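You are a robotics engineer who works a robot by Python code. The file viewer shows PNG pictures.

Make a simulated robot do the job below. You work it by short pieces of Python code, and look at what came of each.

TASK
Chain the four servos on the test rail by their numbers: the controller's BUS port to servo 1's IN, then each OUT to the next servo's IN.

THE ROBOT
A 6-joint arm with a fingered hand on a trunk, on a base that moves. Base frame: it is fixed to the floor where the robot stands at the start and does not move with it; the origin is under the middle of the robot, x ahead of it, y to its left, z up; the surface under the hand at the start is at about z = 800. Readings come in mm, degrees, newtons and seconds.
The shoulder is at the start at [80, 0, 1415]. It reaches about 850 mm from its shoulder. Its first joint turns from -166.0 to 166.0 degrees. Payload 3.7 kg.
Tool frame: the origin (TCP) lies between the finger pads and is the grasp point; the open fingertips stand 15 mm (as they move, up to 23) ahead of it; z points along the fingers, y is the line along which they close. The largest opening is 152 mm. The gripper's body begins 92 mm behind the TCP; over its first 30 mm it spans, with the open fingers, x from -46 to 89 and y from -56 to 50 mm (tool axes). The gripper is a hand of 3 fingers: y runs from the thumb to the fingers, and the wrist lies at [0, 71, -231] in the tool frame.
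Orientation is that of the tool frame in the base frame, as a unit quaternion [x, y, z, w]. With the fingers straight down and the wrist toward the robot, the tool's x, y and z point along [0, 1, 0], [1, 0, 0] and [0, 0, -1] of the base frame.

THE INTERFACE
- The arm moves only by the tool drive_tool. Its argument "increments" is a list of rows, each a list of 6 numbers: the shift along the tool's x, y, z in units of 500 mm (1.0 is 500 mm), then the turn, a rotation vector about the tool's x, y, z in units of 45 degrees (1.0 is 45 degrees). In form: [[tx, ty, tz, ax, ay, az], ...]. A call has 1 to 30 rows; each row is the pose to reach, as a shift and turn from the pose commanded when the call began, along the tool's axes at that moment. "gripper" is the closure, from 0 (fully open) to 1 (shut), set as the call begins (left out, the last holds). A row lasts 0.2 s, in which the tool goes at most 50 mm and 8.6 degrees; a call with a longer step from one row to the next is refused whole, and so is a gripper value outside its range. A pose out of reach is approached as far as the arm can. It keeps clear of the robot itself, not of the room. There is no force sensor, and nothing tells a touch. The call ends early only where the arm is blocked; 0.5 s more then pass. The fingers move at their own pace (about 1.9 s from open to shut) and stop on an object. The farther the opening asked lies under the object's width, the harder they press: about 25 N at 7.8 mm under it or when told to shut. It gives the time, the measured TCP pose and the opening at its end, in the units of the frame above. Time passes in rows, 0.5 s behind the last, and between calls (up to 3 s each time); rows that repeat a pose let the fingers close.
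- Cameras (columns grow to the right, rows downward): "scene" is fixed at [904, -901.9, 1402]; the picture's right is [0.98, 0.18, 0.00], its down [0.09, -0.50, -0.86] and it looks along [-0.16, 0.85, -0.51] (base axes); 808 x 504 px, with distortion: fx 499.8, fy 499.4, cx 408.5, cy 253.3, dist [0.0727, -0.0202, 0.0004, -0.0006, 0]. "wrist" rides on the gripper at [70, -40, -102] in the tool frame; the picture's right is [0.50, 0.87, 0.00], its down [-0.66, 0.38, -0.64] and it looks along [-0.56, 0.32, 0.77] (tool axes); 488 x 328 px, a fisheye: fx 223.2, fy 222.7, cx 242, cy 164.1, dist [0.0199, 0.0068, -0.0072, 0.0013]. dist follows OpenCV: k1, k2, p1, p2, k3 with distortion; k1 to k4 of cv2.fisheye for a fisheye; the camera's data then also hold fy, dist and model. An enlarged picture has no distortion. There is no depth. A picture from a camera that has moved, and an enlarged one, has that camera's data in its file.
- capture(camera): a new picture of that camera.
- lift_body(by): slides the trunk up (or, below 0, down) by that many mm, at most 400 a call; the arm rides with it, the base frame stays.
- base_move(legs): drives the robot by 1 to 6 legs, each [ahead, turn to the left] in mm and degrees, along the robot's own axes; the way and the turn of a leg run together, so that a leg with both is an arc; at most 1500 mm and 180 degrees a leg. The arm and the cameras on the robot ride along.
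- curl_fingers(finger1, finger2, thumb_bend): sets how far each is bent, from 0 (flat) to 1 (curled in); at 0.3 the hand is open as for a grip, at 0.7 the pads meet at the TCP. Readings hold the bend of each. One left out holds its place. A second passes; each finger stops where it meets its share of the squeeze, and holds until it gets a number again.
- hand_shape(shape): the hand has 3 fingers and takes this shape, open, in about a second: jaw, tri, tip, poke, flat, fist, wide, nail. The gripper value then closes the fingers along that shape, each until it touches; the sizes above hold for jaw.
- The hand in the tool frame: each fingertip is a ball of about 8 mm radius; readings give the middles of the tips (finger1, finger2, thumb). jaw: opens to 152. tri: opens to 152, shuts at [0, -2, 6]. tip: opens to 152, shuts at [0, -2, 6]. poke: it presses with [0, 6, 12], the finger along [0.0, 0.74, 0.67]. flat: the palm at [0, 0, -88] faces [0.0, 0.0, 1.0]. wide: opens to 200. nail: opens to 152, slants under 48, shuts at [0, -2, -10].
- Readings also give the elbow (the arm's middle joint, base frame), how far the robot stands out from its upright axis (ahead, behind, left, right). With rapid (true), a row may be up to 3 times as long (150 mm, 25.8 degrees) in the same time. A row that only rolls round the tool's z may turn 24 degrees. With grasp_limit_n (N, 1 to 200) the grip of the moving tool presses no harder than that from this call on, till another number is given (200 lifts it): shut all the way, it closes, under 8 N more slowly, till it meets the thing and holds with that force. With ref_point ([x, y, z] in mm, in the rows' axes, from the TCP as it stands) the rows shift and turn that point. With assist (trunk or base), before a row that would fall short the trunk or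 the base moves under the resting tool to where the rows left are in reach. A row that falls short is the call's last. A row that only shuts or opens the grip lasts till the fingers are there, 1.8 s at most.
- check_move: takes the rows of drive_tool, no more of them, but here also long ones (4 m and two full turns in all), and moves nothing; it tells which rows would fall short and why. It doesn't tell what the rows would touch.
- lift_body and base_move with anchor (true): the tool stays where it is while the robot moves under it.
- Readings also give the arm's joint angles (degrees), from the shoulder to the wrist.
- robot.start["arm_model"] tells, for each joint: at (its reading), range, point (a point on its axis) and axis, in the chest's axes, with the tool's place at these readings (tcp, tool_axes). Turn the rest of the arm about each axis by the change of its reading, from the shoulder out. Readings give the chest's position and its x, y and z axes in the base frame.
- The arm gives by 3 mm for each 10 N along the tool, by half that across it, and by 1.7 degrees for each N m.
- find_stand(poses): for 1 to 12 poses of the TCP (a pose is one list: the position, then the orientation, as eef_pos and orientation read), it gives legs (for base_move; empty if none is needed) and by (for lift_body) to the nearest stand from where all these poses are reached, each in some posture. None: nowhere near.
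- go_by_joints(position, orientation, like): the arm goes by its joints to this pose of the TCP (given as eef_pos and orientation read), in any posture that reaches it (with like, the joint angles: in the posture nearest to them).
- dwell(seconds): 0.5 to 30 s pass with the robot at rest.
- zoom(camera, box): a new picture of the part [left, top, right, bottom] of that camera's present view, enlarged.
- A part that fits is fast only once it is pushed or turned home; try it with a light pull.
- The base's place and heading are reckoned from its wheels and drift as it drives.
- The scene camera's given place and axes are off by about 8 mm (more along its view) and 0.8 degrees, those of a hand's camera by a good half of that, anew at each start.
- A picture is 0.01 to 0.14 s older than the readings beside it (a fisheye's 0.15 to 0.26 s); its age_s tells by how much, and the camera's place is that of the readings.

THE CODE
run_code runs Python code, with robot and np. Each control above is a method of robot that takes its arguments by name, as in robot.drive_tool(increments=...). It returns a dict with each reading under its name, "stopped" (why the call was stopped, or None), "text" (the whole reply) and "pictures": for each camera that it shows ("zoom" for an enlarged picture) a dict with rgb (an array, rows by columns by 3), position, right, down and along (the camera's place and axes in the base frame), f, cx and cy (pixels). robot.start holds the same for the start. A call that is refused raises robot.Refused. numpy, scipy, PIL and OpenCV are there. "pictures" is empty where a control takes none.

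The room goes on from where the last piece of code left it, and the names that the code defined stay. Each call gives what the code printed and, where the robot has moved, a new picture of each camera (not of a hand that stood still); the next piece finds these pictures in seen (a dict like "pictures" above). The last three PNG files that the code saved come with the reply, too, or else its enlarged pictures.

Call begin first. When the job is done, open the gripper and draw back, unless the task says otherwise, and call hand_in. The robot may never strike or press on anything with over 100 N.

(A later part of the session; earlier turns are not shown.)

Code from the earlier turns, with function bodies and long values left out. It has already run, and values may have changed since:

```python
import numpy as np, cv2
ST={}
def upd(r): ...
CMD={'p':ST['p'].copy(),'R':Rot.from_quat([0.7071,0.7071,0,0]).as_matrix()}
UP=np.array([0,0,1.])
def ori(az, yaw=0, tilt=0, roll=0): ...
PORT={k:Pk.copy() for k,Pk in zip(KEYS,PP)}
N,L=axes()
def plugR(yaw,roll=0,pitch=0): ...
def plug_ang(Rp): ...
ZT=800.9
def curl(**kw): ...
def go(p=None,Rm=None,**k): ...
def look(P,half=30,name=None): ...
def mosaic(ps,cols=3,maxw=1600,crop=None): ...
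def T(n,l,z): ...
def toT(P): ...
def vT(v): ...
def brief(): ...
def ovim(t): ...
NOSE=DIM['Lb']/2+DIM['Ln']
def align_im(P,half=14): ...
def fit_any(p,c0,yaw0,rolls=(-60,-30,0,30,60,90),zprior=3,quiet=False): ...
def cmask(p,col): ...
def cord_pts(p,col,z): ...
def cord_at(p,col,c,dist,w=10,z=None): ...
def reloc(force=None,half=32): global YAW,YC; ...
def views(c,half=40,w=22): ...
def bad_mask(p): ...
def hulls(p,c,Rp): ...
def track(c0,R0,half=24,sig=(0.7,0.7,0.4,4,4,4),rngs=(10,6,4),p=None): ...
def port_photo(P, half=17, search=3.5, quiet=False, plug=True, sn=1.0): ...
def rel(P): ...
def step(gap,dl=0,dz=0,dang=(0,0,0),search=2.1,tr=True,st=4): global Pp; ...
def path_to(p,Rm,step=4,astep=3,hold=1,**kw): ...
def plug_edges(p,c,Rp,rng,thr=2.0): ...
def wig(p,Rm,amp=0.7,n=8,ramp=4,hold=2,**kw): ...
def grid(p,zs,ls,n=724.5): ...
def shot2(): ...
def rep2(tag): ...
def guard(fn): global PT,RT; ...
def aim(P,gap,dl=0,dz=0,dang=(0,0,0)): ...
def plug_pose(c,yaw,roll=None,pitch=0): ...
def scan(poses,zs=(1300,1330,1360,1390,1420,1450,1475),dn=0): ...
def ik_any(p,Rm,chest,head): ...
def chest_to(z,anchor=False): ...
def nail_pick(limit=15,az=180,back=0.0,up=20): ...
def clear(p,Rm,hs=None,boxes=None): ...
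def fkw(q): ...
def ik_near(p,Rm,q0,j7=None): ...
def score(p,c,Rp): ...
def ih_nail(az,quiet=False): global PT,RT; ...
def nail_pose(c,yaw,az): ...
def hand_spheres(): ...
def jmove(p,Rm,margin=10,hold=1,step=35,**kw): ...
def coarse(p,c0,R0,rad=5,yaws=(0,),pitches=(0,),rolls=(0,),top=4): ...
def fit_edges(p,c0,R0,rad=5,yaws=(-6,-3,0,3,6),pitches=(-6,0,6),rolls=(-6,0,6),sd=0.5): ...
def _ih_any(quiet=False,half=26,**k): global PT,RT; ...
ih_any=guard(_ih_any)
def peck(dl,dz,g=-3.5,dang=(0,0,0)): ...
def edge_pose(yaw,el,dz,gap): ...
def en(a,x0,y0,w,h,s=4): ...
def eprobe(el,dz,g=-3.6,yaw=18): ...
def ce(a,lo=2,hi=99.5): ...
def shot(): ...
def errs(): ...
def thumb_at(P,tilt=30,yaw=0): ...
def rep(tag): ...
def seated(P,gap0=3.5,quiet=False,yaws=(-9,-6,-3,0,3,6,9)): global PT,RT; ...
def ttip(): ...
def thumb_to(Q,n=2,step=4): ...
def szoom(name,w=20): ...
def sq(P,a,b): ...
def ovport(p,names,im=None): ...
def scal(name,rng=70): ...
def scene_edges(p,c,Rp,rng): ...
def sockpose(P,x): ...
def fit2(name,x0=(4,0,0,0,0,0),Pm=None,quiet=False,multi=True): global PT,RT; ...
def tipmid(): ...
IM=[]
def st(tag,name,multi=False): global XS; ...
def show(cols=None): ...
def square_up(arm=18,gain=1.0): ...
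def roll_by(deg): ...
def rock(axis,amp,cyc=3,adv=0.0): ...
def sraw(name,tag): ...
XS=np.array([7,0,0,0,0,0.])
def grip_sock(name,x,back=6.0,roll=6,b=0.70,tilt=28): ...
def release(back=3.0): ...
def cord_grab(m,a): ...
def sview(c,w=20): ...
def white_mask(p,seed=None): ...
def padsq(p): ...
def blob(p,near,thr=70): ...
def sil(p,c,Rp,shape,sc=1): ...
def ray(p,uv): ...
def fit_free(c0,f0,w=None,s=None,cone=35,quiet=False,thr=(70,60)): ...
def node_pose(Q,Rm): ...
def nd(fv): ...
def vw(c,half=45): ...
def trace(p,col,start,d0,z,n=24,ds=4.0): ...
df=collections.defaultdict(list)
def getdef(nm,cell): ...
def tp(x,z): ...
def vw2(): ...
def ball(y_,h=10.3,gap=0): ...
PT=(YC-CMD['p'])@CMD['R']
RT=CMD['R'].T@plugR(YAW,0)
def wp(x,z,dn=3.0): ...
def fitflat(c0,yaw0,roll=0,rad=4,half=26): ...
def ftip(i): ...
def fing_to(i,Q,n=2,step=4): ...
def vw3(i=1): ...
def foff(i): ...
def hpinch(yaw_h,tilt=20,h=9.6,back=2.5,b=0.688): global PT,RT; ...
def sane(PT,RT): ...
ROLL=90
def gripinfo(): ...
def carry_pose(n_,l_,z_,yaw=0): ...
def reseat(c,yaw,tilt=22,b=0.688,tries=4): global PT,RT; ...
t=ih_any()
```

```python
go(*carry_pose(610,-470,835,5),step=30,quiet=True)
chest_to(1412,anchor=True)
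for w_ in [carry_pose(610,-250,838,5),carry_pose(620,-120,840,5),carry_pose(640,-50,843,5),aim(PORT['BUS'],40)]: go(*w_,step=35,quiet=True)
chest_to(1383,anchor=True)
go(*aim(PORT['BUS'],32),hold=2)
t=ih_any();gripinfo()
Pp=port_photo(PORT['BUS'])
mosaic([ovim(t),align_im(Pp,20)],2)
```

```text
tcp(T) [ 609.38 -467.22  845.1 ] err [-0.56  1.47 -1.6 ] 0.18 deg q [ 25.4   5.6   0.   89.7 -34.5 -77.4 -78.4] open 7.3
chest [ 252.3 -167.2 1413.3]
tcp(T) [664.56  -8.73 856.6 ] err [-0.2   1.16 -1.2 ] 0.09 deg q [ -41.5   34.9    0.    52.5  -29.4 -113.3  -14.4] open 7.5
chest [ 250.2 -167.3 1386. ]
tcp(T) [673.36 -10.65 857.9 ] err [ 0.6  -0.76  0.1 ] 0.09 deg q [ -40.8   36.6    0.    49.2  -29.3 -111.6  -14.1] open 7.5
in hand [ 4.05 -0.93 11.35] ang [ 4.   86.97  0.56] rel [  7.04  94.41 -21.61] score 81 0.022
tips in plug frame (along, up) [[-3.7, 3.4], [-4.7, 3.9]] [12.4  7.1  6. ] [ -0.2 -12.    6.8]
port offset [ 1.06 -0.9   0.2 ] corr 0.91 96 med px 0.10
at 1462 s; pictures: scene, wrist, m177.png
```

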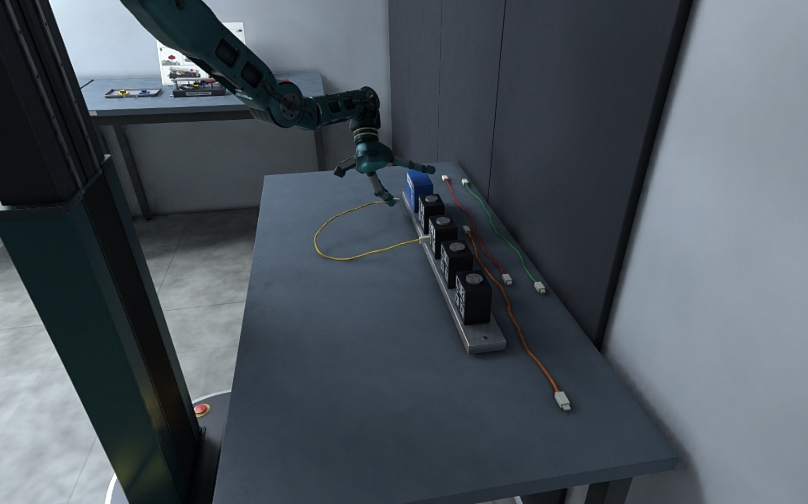

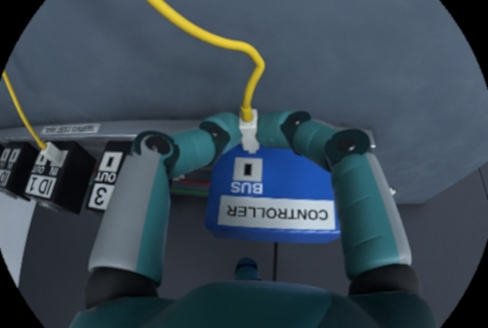

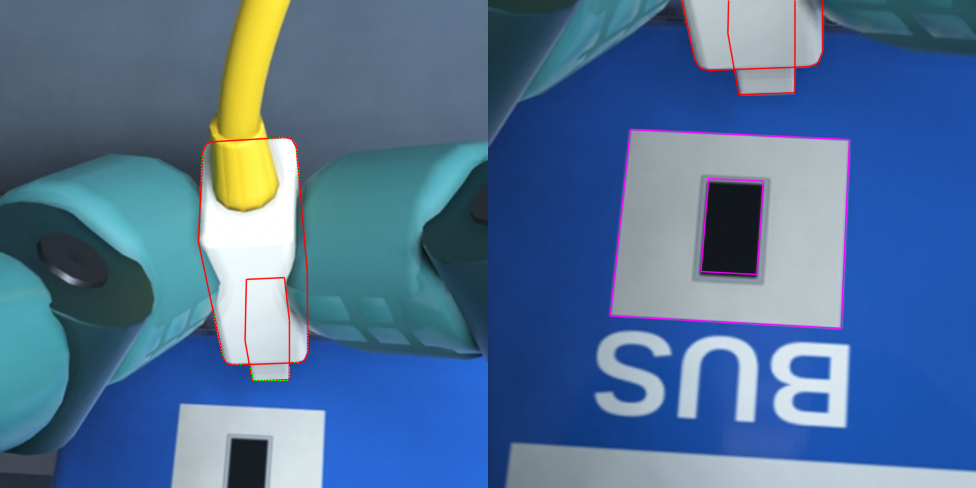

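```python
for nm in ['BUS','3IN','3OUT']:
    try: scal(nm)
    except Exception as e: print(nm,e)
src=getdef('fit2',df['fit2'][-1])
src=src.replace("def fit2(name,x0=(4,0,0,0,0,0),Pm=None,quiet=False,multi=True):","def fit3(name,x0,Pm=None,quiet=False,multi=False,sl=1.5,sa=3.0):")
src=src.replace("x[1]/0.25,x[2]/0.35,x[3]/8,x[4]/8,x[5]/4]","(x[0]-x0[0])/2,(x[1]-x0[1])/sl,(x[2]-x0[2])/sl,(x[3]-x0[3])/sa,(x[4]-x0[4])/sa,(x[5]-x0[5])/sa]")
src=src.replace("starts=[np.array(x0,float)+[dd,0,0,y,pt,0] for dd in(-1.2,1.2) for y in(-4,0,4) for pt in(-3,3)] if multi else [np.array(x0,float)]",
 "starts=[np.array(x0,float)+d_ for d_ in np.array([[0,0,0,0,0,0],[-1,0,0,0,0,0],[1,0,0,0,0,0],[0,1,0,0,0,0],[0,-1,0,0,0,0],[0,0,1,0,0,0],[0,0,-1,0,0,0],[0,1,0,3,0,0],[0,-1,0,-3,0,0]])]")
src=src.replace("Ew=[e for e in _pe(w,*sockpose(Pw,x),rng,2.0) if e[0][0]<12.01]","Ew=[e for e in _pe(w,*sockpose(Pw,x),rng,2.0) if e[0][0]<12.01 or x0[0]<-5]")
src=src.replace("w=look(Pw-N*15,24)","w=look(Pw-N*(19-x0[0]),24)").replace("    global PT,RT\n","    global PT,RT\n    o_=PT.copy(),RT.copy()\n").replace("    return x,Pw,","    PT,RT=o_\n    return x,Pw,")
exec(src)
def pred(P):
    c=CMD['p']+CMD['R']@PT;Rp=CMD['R']@RT;a=plug_ang(Rp);nz=vT(c+Rp[:,0]*NOSE-P)
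    return np.array([nz[0],nz[1],nz[2],a[0],a[2],(a[1]-90+90)%180-90])
def meas(name):
    global PT,RT,Pp,XS
    x,Pw,ims=fit3(name,pred(Pp),Pm=Pp);IM.append(ims);XS=x
    return x,Pw
def adopt(x,Pw,w=1.0):
    # put the plug's measured pose relative to the port into the hand model, keeping Pp
    global PT,RT
    x0=pred(Pp);c,Rp=sockpose(Pp,x0+(x-x0)*w);PT=(c-CMD['p'])@CMD['R'];RT=CMD['R'].T@Rp
IM=[]
path_to(*aim(Pp,16),step=6,hold=1);Pp=(Pp+port_photo(Pp,search=2.5,sn=2))/2
x,Pw=meas('BUS');print(pred(Pp));adopt(x,Pw)
path_to(*aim(Pp,7),step=4,hold=1);x,Pw=meas('BUS');print(pred(Pp));adopt(x,Pw,0.6)
path_to(*aim(Pp,2.5),step=3,hold=1);x,Pw=meas('BUS');print(pred(Pp));adopt(x,Pw,0.5)
show()
```

```text
BUS corr 0.89 (np.float64(-44.0), np.float64(-15.0)) [ 6.06 -9.06]
3IN corr 0.86 (np.float64(-40.5), np.float64(-17.5)) [ 6.28 -9.21]
3OUT corr 0.87 (np.float64(-39.5), np.float64(-19.0)) [ 6.34 -9.3 ]
port offset [ 0.37  0.42 -0.38] corr 0.91 78 med px 0.19
BUS depth -15.2  l -0.3 z 0.1  yaw 0.4 pitch 1.2 roll 1.0 score 100 [108, 19] port [ 1.4 -0.5 -0.2]
[-16.18  -0.21   0.19   0.    -0.     0.  ]
BUS depth -8.1  l -0.2 z 0.4  yaw -0.3 pitch -0.5 roll -0.5 score 98 [107, 14] port [ 1.7 -0.2 -0.1]
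[-7. -0.  0.  0. -0.  0.]
BUS depth -1.7  l 1.0 z 0.0  yaw -0.7 pitch -0.4 roll -1.0 score 64 [61, 16] port [ 0.7 -1.6 -0.1]
[-2.5 -0.   0.   0.  -0.   0. ]
at 1465 s; pictures: scene, wrist, m178.png
```

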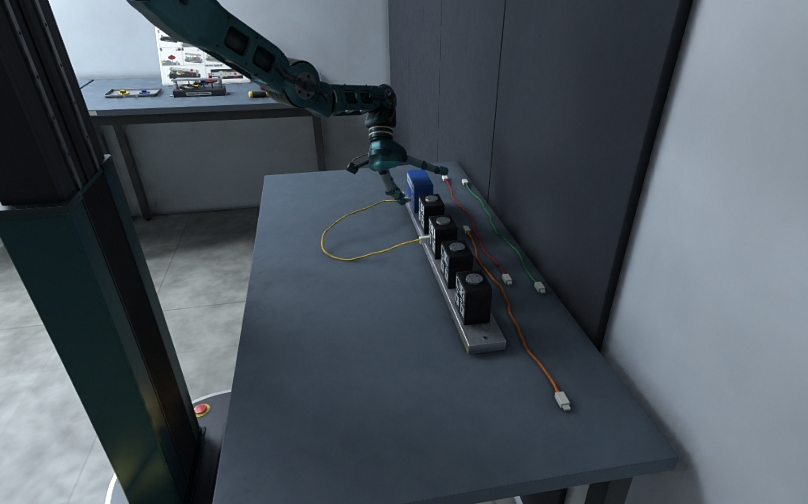

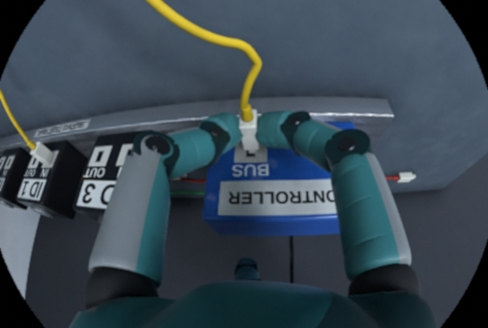

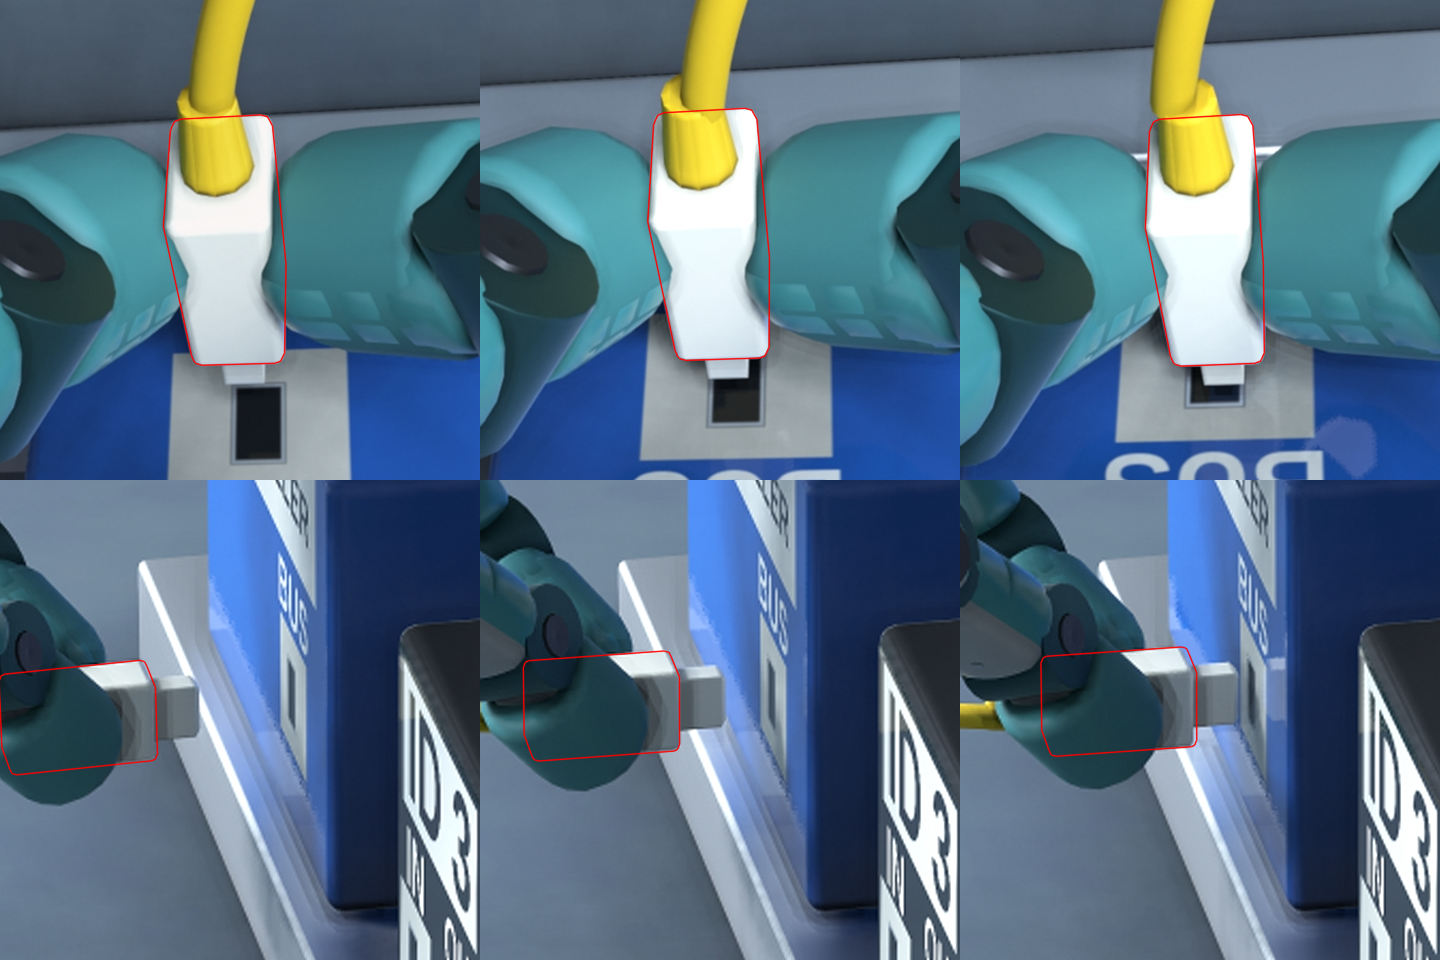

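```python
import inspect,time
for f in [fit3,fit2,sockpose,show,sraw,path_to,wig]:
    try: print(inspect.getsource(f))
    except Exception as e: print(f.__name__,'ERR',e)
print(toT(Pp),pred(Pp),ROLL)
go(*aim(Pp,1.2),step=1.5,hold=2,quiet=True)
x,Pw=meas('BUS');print(x,pred(Pp),errs());show()
```

```text
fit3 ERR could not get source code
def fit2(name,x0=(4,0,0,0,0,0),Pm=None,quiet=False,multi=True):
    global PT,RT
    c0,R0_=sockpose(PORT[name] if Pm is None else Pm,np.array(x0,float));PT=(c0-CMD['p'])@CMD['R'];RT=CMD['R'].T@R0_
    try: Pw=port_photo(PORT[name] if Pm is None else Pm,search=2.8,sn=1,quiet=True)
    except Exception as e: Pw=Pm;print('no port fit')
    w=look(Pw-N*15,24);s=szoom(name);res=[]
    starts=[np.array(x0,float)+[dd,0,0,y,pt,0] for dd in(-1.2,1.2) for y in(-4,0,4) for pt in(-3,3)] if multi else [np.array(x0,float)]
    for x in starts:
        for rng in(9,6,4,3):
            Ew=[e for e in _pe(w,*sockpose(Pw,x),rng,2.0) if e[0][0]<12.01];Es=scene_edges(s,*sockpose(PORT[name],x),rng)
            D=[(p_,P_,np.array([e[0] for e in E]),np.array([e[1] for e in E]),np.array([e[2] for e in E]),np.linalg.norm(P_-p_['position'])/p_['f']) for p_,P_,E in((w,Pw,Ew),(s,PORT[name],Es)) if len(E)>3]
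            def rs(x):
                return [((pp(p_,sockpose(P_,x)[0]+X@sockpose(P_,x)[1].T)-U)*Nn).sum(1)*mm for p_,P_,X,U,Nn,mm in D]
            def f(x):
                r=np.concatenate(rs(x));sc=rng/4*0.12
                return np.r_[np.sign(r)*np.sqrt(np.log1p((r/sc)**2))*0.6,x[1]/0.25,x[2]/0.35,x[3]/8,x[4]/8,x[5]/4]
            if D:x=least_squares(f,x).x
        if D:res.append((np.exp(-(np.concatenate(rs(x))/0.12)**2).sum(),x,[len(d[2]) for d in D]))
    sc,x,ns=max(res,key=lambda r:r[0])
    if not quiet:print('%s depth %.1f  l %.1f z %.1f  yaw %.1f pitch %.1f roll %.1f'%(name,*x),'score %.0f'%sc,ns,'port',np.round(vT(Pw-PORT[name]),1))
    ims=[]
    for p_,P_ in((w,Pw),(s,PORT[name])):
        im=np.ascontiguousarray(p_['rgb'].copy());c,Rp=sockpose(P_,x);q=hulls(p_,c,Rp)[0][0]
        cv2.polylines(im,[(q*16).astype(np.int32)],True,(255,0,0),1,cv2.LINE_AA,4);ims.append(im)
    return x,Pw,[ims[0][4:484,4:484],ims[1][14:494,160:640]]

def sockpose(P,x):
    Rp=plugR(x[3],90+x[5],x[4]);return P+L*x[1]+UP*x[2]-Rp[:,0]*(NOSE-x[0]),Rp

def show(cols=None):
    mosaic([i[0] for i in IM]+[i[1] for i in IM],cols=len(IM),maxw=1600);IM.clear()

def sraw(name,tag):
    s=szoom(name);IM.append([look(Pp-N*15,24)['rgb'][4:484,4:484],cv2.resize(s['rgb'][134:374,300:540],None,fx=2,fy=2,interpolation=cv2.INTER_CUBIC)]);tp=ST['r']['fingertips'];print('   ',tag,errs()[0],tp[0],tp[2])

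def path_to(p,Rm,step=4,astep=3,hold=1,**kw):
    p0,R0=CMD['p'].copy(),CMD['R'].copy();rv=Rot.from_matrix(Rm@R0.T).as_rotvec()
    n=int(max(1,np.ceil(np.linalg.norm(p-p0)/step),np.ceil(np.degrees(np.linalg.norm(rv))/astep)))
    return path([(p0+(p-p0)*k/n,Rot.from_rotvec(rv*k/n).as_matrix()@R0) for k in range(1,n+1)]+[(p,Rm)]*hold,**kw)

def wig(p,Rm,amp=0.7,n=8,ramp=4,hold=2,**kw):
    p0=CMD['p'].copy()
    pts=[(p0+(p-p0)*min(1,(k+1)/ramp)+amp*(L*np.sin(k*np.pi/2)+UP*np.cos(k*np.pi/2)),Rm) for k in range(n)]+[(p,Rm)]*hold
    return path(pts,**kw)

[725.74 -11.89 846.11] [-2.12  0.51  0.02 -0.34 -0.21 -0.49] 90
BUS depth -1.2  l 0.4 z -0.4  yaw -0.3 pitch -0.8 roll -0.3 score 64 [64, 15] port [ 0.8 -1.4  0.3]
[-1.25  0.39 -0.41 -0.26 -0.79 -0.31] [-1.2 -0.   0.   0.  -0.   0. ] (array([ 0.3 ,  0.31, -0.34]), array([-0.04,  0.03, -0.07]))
at 1466 s; pictures: scene, wrist, m179.png
```

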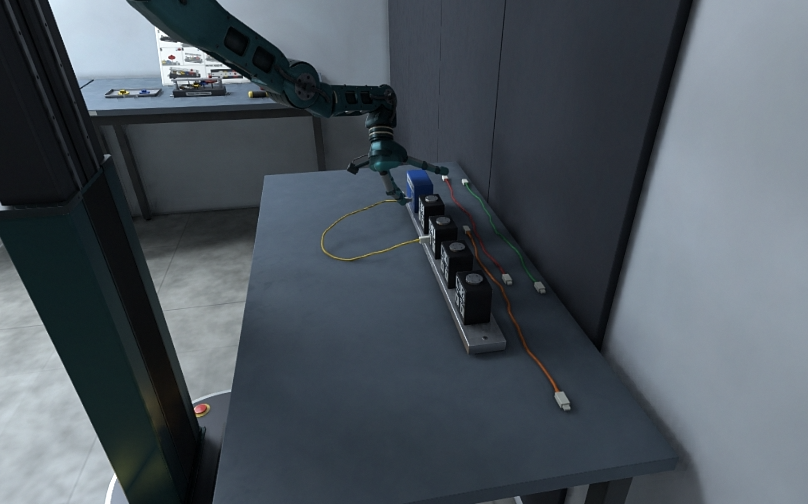

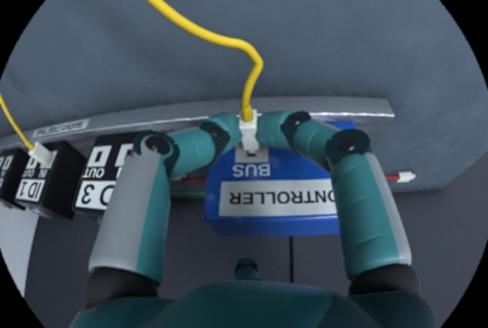

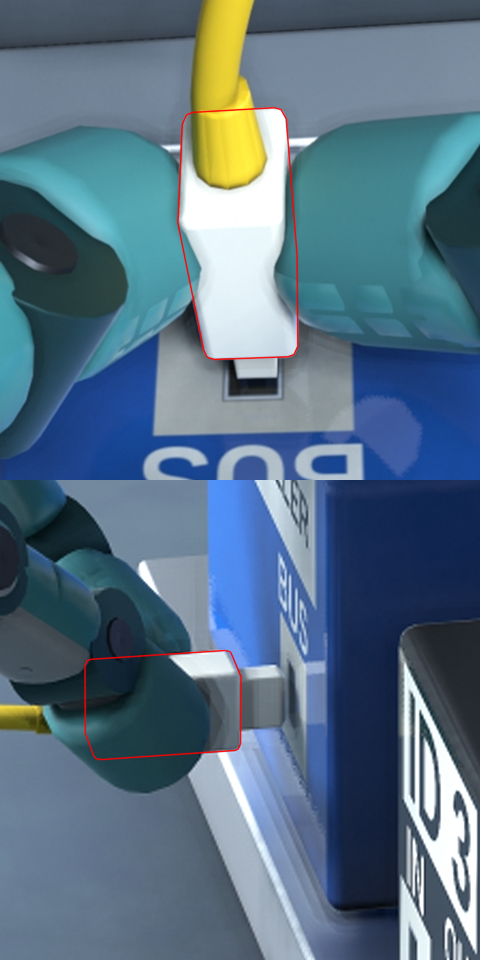

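```python
adopt(x,Pw,0.8)
wig(*aim(Pp,-1.5),amp=0.5,n=8,ramp=6)
x,Pw=meas('BUS');print(x,pred(Pp),errs());show()
```

```text
BUS depth 1.6  l 0.4 z -1.3  yaw 1.8 pitch 2.0 roll -3.3 score 46 [40, 23] port [ 2.1 -1.3  0.5]
[ 1.63  0.37 -1.26  1.85  2.01 -3.33] [ 1.5 -0.   0.   0.  -0.   0. ] (array([ 0.32,  0.06, -1.42]), array([ 0.05,  0.09, -0.19]))
at 1468 s; pictures: scene, wrist, m180.png
```

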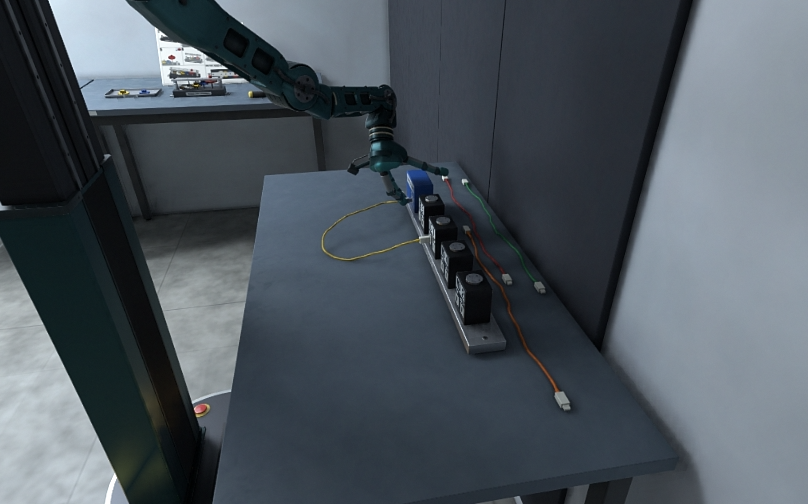

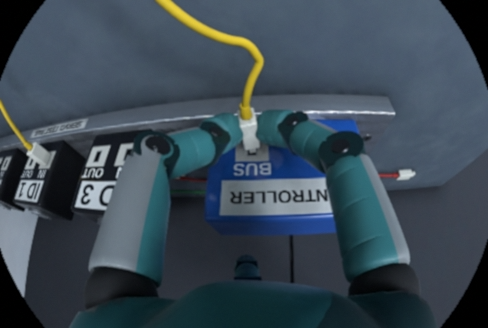

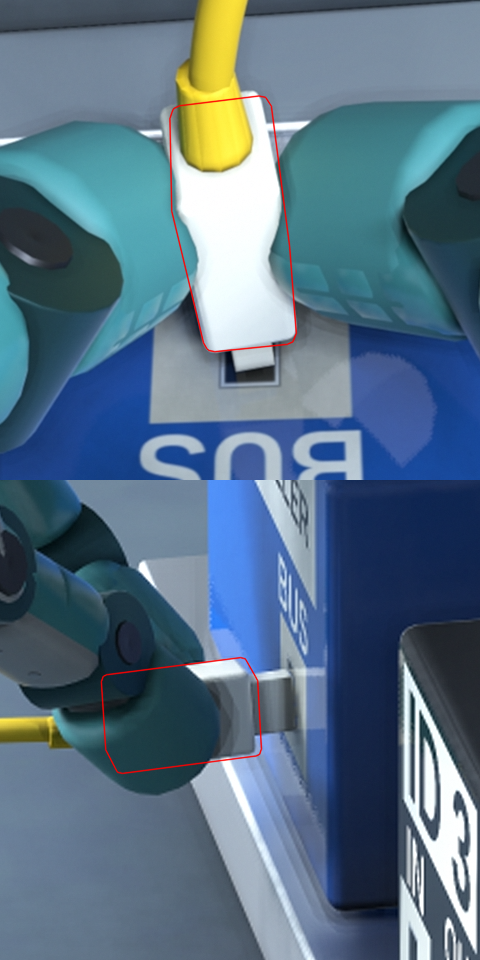

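```python
w=look(Pp,10);s=szoom('BUS')
mosaic([w['rgb'],cv2.resize(s['rgb'][174:334,350:510],None,fx=3,fy=3,interpolation=cv2.INTER_CUBIC)],cols=2,maxw=1600);print(w['rgb'].shape)
```

```text
(488, 488, 3)
at 1468 s; pictures: m181.png
```

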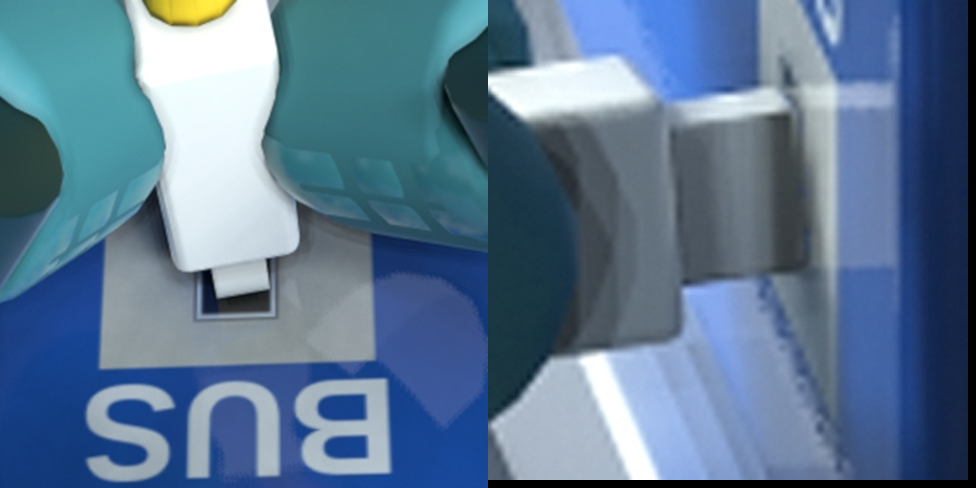

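```python
go(*aim(Pp,1.5,dz=0.5),step=1.0,hold=2,quiet=True)
x,Pw=meas('BUS');print(x,pred(Pp),errs())
w=look(Pp,10);s=szoom('BUS');IM.append([w['rgb'][4:484,4:484],cv2.resize(s['rgb'][174:334,350:510],None,fx=3,fy=3,interpolation=cv2.INTER_CUBIC)]);show()
```

```text
BUS depth -1.7  l -1.2 z -0.2  yaw 1.3 pitch 0.9 roll -1.1 score 41 [46, 19] port [ 1.2 -0.5  0. ]
[-1.66 -1.19 -0.16  1.3   0.9  -1.09] [-1.5 -0.   0.5  0.  -0.   0. ] (array([ 0.18, -0.01, -0.42]), array([-0.05,  0.14, -0.21]))
at 1469 s; pictures: scene, wrist, m182.png
```

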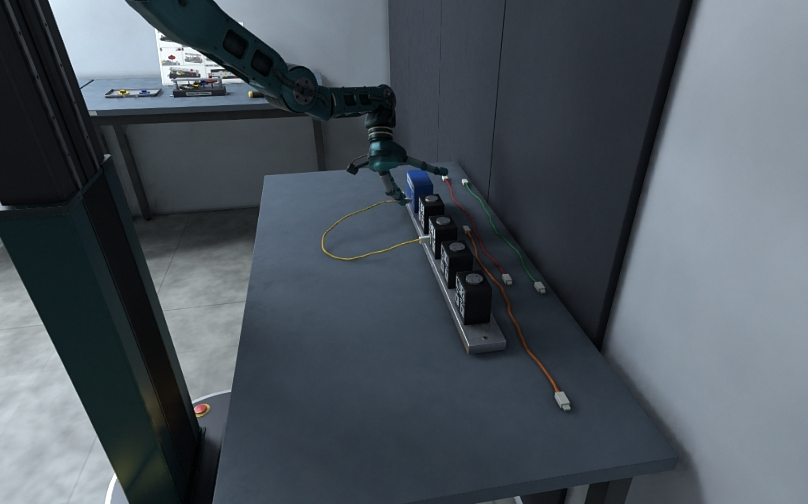

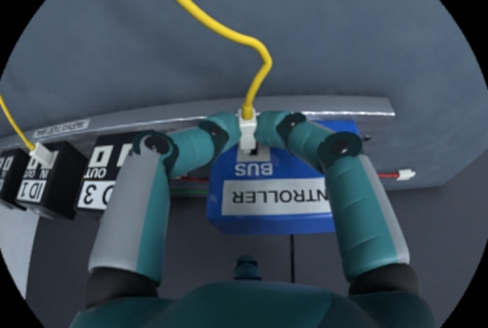

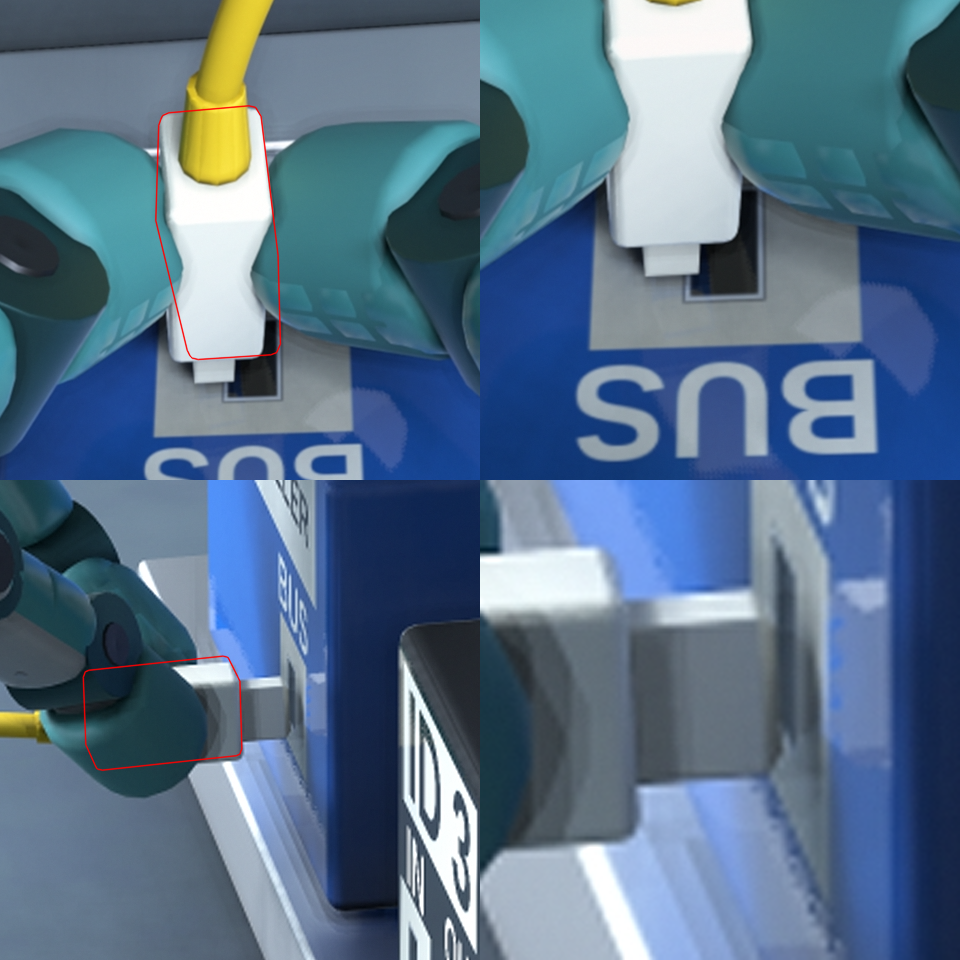

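```python
print(ST['r']['fingertips'],ST['r']['bend'],PT)
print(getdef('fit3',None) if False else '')
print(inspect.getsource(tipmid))
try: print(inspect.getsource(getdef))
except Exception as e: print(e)
x,Pw,ims=fit3('BUS',np.array([-1.6,-4,-.3,0,0,0]),Pm=Pp);IM.append(ims);show()
```

```text
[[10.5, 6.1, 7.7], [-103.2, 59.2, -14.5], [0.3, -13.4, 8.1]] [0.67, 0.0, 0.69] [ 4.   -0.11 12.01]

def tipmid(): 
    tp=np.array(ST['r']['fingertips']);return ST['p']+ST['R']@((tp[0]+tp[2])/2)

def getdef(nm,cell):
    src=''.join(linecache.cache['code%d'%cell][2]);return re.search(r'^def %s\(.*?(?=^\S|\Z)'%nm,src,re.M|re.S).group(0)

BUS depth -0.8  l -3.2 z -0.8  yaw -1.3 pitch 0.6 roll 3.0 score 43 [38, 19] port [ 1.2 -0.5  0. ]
at 1469 s; pictures: m183.png
```

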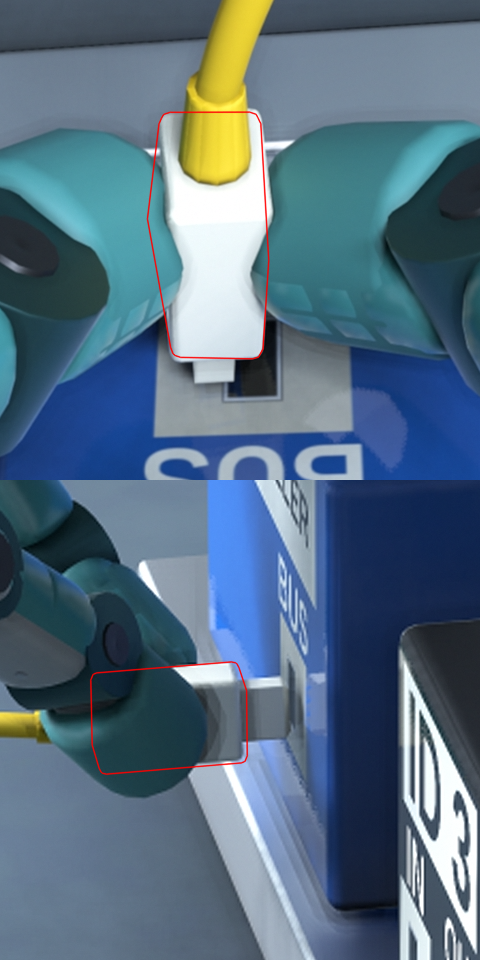

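```python
x=np.array([-1.2,-4.1,-0.8,-1,0.3,0]);adopt(x,Pw,1.0)
def mm(name):
    x,Pw=meas(name);IM.pop()
    w=look(Pp,10);s=szoom(name);IM.append([w['rgb'][4:484,4:484],cv2.resize(s['rgb'][174:334,350:510],None,fx=3,fy=3,interpolation=cv2.INTER_CUBIC)])
    tp=ST['r']['fingertips'];print('   pred',np.round(pred(Pp),1),errs()[0],tp[0],tp[2]);return x,Pw
go(*aim(Pp,1.2,dz=0.3),step=1.0,hold=2,quiet=True)
x,Pw=mm('BUS');show()
```

```text
BUS depth -0.1  l 1.1 z 0.6  yaw -1.3 pitch 1.6 roll 3.4 score 51 [53, 21] port [ 0.7 -0.9  0.1]
   pred [-1.2 -0.   0.3  0.  -0.   0. ] [ 0.76 -1.05 -0.43] [10.5, 6.1, 7.7] [0.3, -13.4, 8.1]
at 1471 s; pictures: scene, wrist, m184.png
```

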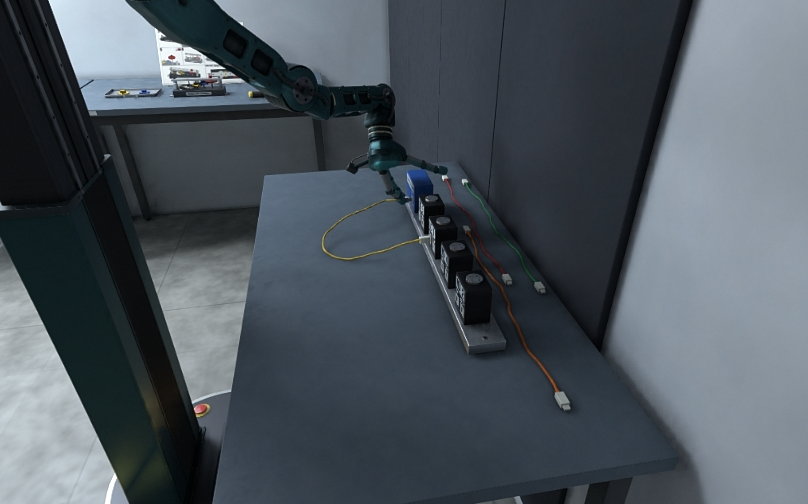

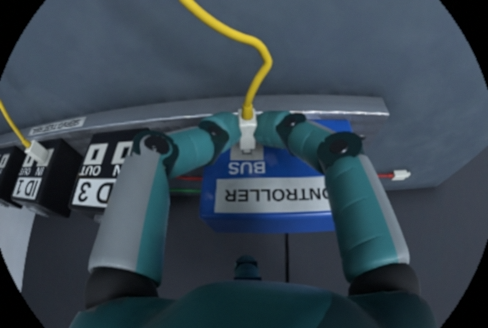

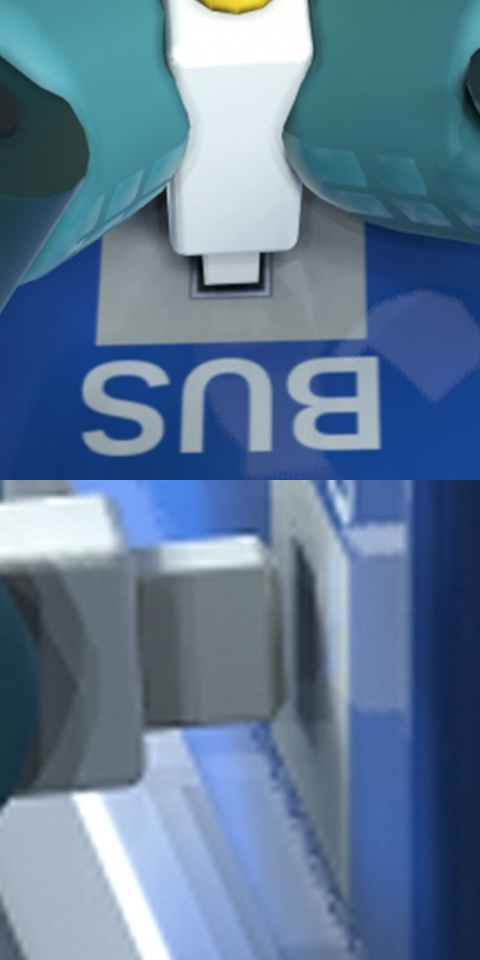

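```python
p0=CMD['p'].copy()
path_to(p0+N*2.0-UP*0.7,CMD['R'],step=0.7,hold=2)
x,Pw=mm('BUS');show()
```

```text
BUS depth 0.9  l 1.0 z -0.2  yaw -1.3 pitch 0.5 roll 2.3 score 51 [54, 25] port [ 1.2 -0.7  0. ]
   pred [ 0.8 -0.  -0.4  0.  -0.   0. ] [-1.87  0.37 -1.53] [10.5, 6.1, 7.7] [0.3, -13.4, 8.1]
at 1472 s; pictures: scene, wrist, m185.png
```

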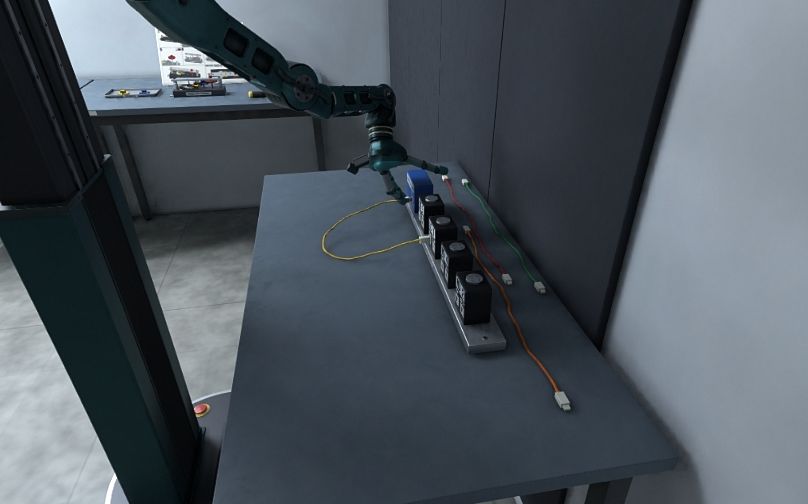

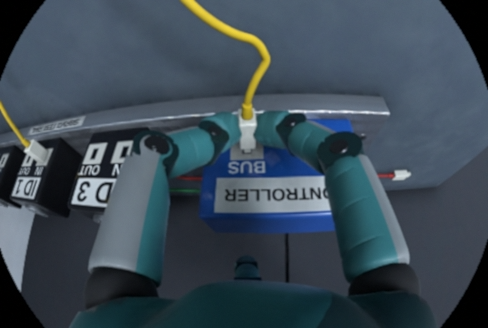

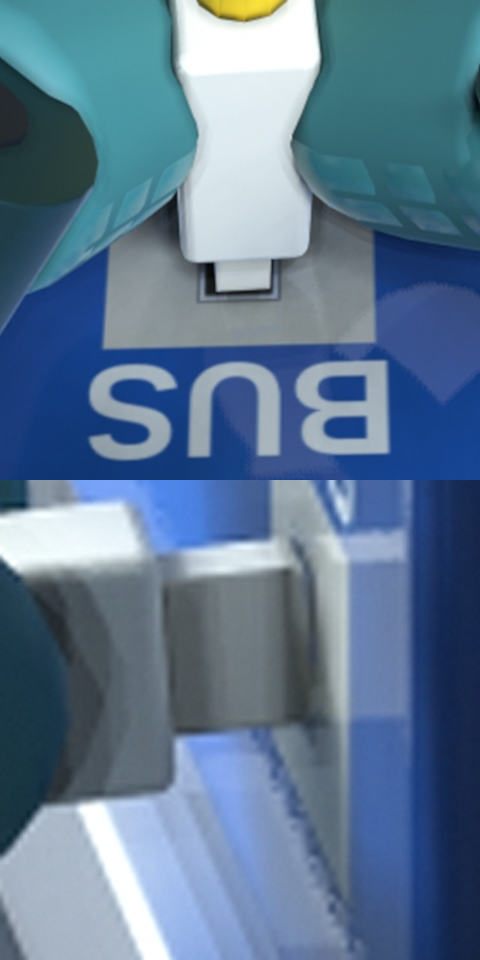

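```python
p0=CMD['p'].copy()
path_to(p0+N*2.5-L*0.3-UP*0.2,CMD['R'],step=0.6,hold=2)
x,Pw=mm('BUS');show()
```

```text
BUS depth 2.7  l 1.3 z -0.6  yaw -1.5 pitch -0.4 roll 3.1 score 42 [37, 18] port [ 2.5 -1.4  0.2]
   pred [ 3.3 -0.3 -0.6  0.  -0.   0. ] [-1.62  1.11 -1.03] [10.5, 6.1, 7.7] [0.3, -13.4, 8.1]
at 1474 s; pictures: scene, wrist, m186.png
```

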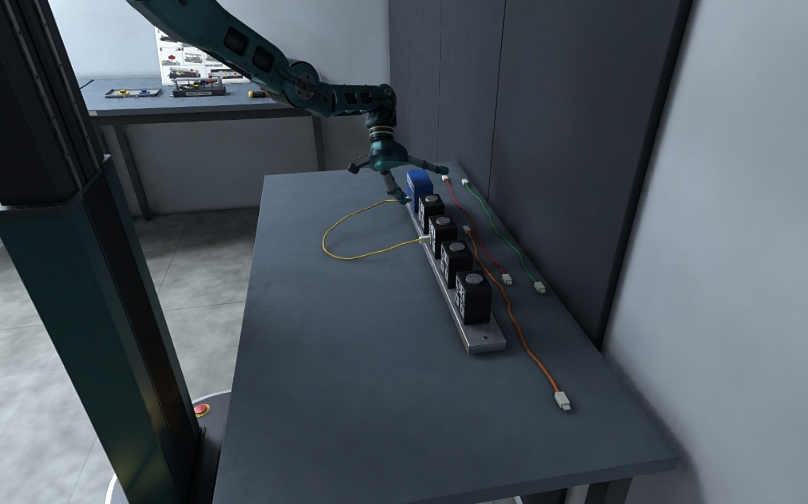

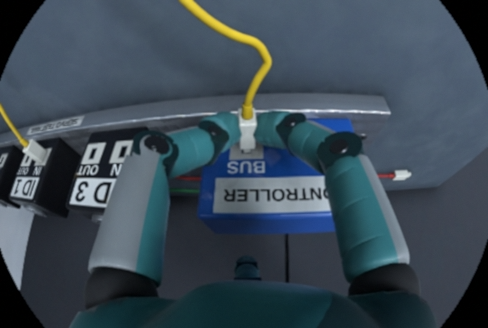

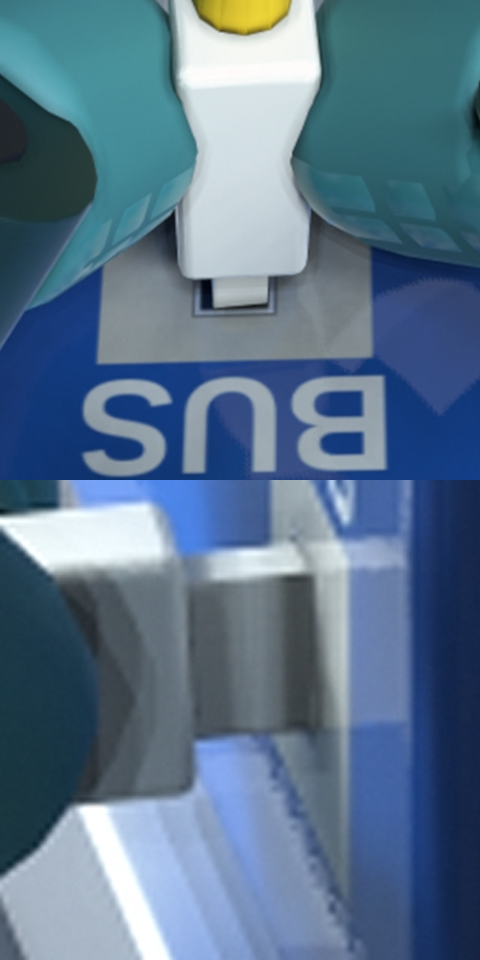

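```python
p0=CMD['p'].copy()
path_to(p0-L*1.0,CMD['R'],step=0.5,hold=2)
x,Pw=mm('BUS')
rock(UP,0.8,3,adv=1.5)
x,Pw=mm('BUS');show()
```

```text
BUS depth 1.9  l 1.0 z 0.1  yaw -0.1 pitch 1.7 roll -0.4 score 37 [44, 16] port [ 2.5 -1.8 -0.1]
   pred [ 3.3 -1.3 -0.6  0.  -0.   0. ] [-1.62  1.57 -0.83] [10.5, 6.1, 7.7] [0.3, -13.4, 8.1]
BUS depth 5.2  l 0.7 z -0.3  yaw -2.2 pitch 1.7 roll 1.2 score 48 [47, 22] port [ 3.2 -1.9  0.5]
   pred [ 4.8 -1.3 -0.6  0.  -0.   0. ] [-1.5   1.58 -2.53] [10.5, 6.1, 7.7] [0.3, -13.4, 8.1]
at 1479 s; pictures: scene, wrist, m187.png
```

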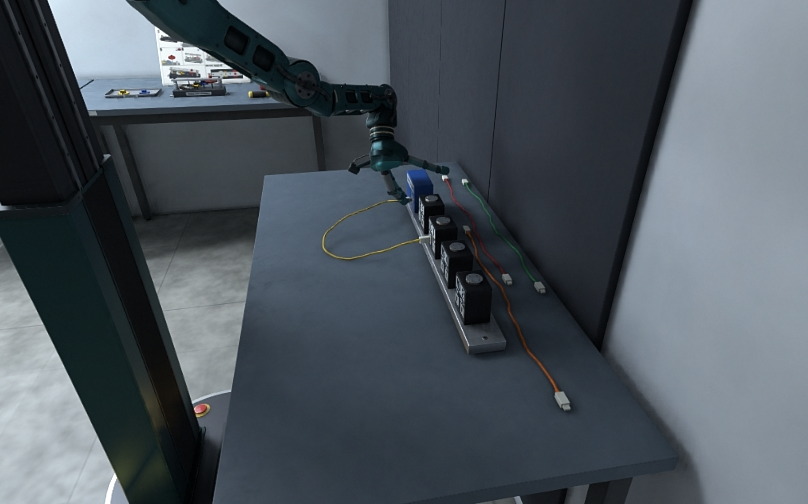

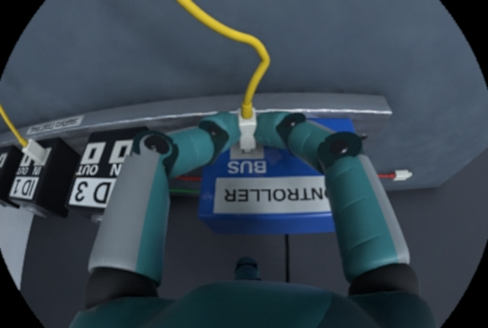

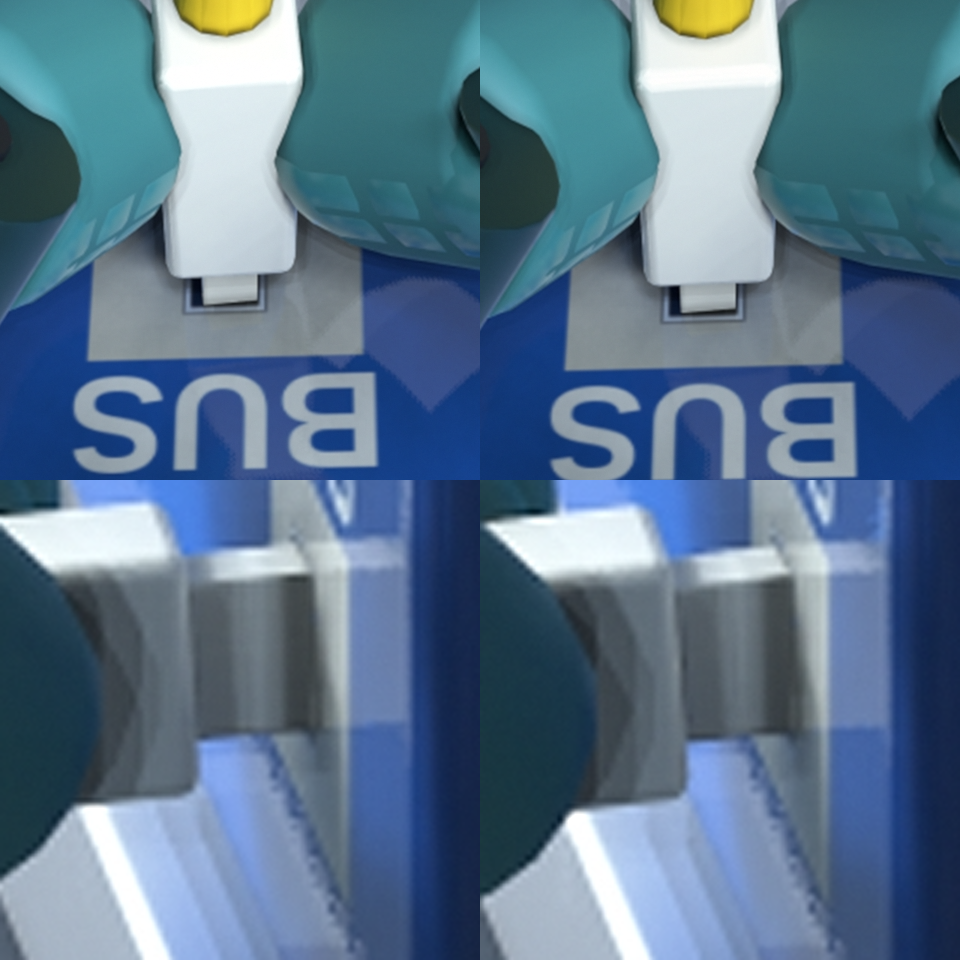

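```python
def sr(name,tag=''):
    s=szoom(name);IM.append([look(Pp-N*12,17)['rgb'][4:484,4:484],cv2.resize(s['rgb'][154:354,290:490],(480,480),interpolation=cv2.INTER_CUBIC)]);tp=ST['r']['fingertips'];print('   ',tag,errs()[0],tp[0],tp[2])
for k in range(3):
    rock(UP,1.4,3,adv=1.2);sr('BUS',k)
show()
```

```text
0 [-1.62  1.59 -0.13] [10.5, 6.1, 7.7] [0.3, -13.4, 8.1]
    1 [-1.16  0.63  0.57] [9.7, 5.5, 8.2] [0.3, -13.4, 8.1]
    2 [-1.3   0.32 -0.93] [9.7, 5.5, 8.2] [0.3, -13.4, 8.1]
at 1492 s; pictures: scene, wrist, m188.png
```

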